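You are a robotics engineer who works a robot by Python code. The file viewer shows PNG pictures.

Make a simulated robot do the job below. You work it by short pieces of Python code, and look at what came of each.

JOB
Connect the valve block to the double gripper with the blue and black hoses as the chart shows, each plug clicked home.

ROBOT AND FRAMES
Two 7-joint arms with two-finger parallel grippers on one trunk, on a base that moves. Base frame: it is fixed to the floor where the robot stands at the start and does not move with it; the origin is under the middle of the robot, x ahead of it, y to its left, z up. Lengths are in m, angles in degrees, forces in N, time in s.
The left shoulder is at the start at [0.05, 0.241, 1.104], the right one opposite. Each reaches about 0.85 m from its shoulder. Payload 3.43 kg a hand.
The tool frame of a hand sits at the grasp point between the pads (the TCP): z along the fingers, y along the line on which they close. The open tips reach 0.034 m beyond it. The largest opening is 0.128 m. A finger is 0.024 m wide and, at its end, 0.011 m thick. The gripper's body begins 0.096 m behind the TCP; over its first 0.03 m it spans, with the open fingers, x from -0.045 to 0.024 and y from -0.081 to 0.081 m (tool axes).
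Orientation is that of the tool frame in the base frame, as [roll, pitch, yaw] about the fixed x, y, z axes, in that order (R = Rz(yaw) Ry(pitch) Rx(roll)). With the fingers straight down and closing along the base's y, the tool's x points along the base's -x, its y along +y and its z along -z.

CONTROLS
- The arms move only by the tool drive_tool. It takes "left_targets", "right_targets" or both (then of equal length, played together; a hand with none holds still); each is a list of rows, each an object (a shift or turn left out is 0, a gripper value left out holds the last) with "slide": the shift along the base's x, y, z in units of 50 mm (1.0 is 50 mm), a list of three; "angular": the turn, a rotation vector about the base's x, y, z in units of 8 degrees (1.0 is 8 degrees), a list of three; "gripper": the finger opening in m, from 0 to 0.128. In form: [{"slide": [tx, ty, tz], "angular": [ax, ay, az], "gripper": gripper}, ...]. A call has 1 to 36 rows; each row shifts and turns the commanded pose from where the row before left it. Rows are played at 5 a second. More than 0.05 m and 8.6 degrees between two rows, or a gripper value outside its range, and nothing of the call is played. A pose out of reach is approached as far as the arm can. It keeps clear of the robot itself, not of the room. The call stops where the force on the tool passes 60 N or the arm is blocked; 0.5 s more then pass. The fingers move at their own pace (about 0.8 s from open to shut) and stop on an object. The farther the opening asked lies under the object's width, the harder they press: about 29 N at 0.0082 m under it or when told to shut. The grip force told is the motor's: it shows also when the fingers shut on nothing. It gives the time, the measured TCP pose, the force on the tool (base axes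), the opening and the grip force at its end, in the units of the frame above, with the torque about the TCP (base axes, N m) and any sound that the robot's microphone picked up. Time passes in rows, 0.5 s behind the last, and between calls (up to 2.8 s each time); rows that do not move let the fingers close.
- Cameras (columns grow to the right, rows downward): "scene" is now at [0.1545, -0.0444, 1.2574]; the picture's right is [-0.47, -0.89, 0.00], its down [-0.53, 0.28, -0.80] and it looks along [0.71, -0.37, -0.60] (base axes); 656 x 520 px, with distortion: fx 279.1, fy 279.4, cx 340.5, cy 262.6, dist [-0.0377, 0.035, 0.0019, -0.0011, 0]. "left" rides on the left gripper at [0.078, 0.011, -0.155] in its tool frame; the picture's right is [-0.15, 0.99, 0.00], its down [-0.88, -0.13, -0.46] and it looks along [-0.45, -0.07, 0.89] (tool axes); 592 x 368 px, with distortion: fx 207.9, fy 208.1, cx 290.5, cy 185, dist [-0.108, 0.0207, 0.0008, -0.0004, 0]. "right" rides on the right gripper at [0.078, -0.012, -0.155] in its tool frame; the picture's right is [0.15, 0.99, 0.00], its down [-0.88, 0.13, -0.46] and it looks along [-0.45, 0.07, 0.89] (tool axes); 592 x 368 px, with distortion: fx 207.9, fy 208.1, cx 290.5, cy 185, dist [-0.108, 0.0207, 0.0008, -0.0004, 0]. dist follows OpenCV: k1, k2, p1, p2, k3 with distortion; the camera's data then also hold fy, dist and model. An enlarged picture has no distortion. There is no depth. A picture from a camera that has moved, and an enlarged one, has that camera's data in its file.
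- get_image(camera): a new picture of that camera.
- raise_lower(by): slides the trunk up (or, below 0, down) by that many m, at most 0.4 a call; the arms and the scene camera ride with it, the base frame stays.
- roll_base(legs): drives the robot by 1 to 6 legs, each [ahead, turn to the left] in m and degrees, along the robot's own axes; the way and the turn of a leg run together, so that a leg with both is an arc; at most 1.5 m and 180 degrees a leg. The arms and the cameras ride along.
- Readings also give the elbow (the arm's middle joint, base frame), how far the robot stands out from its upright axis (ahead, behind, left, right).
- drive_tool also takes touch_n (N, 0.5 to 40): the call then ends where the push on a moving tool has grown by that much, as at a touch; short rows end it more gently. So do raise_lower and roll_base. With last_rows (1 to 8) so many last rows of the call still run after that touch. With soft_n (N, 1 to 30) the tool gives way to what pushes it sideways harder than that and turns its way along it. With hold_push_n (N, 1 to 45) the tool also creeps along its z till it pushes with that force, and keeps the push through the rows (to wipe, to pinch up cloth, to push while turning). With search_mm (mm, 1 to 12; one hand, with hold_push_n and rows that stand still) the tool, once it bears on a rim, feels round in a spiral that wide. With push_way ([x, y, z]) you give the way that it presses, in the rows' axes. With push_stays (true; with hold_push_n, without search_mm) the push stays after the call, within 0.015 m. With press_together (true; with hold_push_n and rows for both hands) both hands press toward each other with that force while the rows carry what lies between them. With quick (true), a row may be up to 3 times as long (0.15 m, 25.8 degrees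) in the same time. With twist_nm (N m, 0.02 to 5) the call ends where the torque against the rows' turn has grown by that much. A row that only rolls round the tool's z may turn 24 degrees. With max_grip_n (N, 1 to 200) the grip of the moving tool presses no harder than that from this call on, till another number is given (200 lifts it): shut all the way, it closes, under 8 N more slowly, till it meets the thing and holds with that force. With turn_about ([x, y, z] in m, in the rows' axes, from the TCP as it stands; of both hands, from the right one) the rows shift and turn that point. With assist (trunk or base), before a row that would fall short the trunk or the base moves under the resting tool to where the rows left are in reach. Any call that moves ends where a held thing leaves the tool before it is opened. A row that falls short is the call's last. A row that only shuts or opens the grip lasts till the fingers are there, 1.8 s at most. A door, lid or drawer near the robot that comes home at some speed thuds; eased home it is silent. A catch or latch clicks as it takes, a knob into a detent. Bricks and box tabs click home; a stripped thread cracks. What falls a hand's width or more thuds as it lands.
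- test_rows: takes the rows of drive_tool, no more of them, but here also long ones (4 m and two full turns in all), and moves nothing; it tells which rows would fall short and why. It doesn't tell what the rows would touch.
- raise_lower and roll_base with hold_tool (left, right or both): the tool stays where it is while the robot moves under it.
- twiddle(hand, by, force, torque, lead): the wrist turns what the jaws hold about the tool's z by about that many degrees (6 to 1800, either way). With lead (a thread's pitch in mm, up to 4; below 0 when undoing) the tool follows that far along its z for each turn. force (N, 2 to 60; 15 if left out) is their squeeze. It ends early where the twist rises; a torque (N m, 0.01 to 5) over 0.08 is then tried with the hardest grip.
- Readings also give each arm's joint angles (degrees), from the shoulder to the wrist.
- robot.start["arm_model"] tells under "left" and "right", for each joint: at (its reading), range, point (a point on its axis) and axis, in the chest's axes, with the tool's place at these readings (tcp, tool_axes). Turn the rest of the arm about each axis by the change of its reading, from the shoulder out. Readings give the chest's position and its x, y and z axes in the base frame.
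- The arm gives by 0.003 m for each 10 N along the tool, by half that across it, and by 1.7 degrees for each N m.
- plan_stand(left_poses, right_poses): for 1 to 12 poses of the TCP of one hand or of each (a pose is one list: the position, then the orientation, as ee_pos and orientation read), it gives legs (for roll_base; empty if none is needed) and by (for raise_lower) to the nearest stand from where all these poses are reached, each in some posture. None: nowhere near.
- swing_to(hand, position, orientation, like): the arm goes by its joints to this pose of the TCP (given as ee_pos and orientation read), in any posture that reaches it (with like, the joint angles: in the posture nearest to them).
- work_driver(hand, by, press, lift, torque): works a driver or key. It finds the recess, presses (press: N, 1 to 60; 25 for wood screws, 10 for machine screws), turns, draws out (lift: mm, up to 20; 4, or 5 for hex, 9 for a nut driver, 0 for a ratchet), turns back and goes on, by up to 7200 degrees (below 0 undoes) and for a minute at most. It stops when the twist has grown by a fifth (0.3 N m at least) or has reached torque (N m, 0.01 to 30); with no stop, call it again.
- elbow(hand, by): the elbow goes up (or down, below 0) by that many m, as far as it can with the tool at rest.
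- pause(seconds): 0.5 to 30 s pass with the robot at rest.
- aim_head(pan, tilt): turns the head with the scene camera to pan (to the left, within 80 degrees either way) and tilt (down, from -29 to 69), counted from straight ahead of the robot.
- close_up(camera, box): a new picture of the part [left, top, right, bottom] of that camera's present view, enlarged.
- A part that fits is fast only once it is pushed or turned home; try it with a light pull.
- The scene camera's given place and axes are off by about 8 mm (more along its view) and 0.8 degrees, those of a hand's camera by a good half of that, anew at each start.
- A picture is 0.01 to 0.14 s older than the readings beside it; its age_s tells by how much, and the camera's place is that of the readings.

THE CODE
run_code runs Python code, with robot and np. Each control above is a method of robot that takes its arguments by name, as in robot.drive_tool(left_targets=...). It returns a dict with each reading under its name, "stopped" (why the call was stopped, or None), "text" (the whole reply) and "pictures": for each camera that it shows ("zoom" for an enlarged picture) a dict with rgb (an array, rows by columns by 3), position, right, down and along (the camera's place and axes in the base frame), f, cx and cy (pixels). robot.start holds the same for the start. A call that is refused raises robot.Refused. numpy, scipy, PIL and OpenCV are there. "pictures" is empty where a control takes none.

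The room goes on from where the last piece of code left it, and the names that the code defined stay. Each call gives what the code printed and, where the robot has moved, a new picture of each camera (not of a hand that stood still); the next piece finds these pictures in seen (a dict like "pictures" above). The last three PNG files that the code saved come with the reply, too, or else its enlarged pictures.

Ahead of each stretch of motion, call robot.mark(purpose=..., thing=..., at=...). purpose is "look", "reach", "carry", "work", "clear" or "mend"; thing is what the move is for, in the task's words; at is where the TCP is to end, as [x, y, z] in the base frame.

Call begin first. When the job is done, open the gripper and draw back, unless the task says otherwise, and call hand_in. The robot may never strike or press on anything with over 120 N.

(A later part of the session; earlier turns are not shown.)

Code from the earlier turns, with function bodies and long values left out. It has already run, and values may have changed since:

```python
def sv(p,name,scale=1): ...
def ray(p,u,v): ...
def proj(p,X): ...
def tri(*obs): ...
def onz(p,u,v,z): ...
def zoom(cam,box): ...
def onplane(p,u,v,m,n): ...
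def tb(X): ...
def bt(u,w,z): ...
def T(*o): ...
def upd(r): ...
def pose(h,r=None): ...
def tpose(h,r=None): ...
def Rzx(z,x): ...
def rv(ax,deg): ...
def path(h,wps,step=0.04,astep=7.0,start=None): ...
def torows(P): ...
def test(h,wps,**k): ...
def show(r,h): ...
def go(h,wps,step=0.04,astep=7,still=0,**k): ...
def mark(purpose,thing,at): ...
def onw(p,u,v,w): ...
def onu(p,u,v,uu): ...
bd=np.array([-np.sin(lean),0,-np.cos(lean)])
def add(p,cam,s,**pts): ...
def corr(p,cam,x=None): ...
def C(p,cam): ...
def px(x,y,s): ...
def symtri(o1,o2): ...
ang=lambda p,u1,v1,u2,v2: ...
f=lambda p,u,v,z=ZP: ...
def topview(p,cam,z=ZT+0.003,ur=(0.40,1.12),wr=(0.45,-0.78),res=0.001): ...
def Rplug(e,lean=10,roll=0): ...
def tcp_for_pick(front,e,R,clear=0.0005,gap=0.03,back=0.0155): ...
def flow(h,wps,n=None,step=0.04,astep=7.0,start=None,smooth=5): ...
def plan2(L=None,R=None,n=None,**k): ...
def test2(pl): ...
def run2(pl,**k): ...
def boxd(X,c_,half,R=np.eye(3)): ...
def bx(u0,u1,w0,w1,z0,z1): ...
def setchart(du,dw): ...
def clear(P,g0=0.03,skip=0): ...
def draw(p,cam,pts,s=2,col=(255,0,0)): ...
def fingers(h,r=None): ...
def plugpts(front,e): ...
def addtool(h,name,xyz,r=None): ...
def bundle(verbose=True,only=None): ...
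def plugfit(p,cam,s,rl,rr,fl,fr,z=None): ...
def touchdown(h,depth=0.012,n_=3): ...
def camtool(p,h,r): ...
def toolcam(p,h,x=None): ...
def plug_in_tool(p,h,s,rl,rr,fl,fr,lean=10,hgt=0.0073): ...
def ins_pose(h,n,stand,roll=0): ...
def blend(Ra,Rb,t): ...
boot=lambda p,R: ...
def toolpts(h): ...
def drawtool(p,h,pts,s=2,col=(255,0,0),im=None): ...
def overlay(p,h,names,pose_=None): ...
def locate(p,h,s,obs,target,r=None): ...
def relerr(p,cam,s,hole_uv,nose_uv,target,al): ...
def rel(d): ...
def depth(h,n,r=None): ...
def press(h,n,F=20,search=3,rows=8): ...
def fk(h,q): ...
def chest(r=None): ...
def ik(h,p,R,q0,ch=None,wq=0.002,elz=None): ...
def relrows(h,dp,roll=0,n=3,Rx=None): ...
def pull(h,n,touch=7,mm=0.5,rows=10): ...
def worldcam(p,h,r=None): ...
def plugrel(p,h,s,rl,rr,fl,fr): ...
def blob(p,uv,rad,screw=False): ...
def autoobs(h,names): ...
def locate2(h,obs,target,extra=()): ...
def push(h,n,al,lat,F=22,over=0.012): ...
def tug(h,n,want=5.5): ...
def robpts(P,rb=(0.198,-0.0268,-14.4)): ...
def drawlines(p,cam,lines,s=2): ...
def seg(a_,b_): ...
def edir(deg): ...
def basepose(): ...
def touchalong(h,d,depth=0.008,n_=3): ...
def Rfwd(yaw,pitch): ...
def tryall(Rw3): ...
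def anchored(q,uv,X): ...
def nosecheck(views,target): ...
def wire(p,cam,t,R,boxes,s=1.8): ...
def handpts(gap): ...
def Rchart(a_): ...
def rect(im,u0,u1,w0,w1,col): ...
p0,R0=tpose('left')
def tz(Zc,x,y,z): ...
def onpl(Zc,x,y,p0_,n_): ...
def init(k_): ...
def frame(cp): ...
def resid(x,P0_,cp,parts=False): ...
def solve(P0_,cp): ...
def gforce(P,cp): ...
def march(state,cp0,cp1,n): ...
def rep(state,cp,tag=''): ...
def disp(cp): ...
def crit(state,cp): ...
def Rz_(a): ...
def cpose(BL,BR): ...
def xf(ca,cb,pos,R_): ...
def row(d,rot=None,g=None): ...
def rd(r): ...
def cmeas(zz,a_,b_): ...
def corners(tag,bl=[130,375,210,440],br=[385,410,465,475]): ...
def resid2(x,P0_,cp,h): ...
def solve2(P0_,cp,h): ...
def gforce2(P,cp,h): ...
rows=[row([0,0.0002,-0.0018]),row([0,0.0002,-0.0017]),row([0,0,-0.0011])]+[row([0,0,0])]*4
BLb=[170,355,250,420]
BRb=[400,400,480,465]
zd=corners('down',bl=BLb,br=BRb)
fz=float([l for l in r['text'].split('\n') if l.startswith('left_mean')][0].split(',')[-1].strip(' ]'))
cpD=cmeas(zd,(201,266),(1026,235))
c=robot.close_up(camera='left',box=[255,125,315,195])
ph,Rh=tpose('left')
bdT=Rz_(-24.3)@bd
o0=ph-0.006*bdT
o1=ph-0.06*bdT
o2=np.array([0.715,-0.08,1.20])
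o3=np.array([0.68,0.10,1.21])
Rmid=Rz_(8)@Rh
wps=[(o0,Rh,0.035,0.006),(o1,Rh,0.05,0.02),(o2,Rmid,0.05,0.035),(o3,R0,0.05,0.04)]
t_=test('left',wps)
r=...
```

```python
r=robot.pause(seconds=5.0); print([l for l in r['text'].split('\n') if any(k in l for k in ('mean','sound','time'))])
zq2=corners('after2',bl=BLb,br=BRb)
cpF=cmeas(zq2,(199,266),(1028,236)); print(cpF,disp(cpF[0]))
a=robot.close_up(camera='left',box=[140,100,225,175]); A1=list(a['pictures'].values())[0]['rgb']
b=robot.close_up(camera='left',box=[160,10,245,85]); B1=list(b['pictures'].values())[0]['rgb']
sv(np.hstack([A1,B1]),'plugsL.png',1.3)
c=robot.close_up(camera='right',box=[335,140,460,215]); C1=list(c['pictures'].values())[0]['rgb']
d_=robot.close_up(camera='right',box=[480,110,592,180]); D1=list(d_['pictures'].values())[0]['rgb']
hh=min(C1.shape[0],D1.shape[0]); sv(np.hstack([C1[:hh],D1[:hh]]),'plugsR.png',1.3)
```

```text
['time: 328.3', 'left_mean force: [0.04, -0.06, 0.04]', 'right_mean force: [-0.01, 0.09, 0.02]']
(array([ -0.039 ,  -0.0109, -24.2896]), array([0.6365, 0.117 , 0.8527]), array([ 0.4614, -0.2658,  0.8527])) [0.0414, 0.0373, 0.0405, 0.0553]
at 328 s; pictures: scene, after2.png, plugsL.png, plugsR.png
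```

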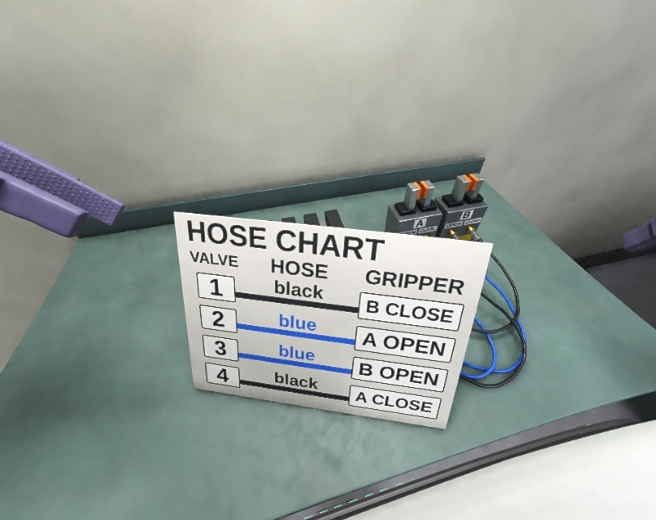

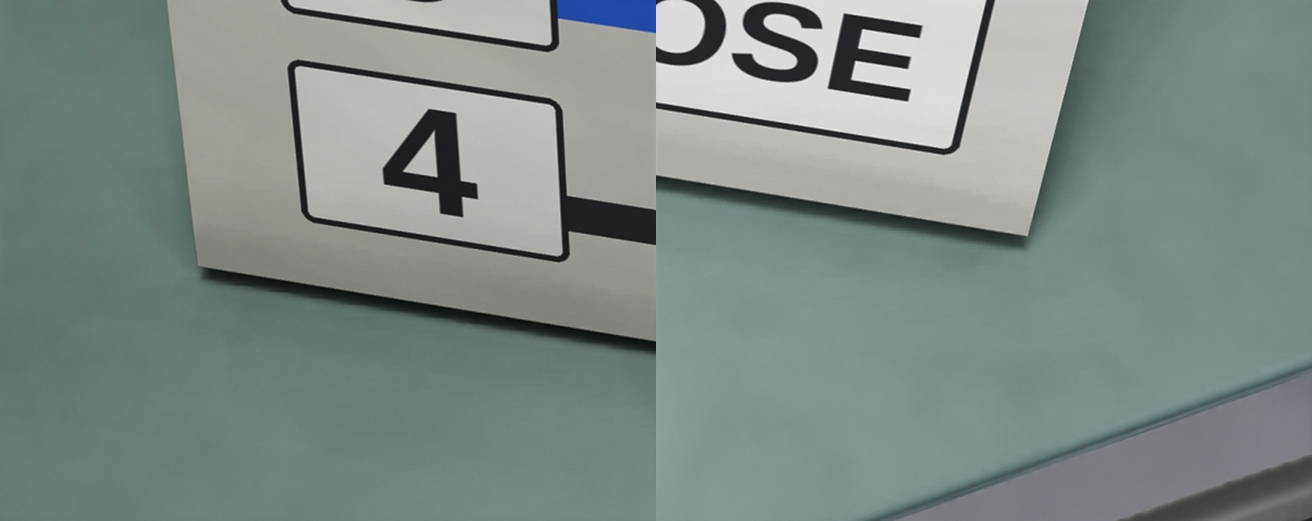

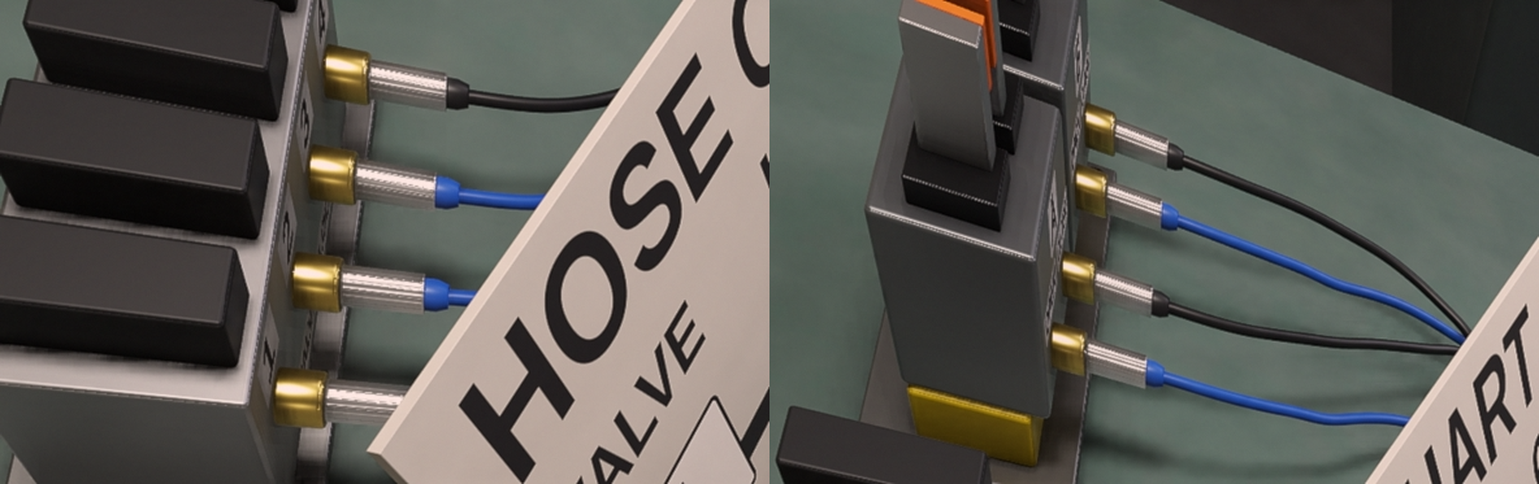

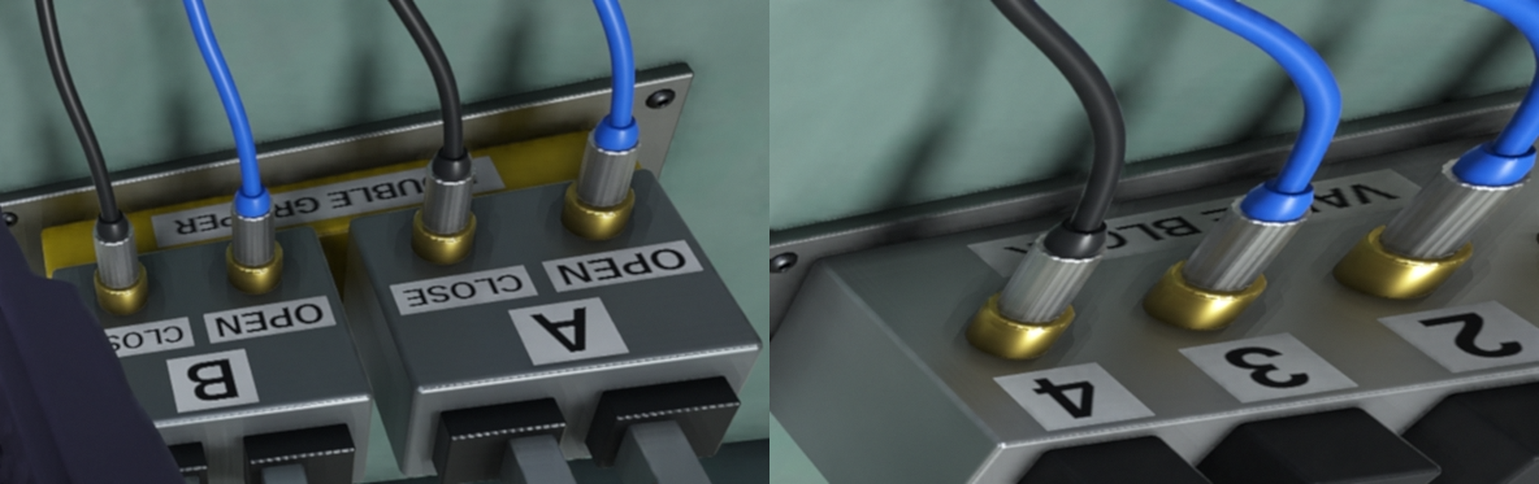

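Request:
hand_in()

```text
Handed in.
```

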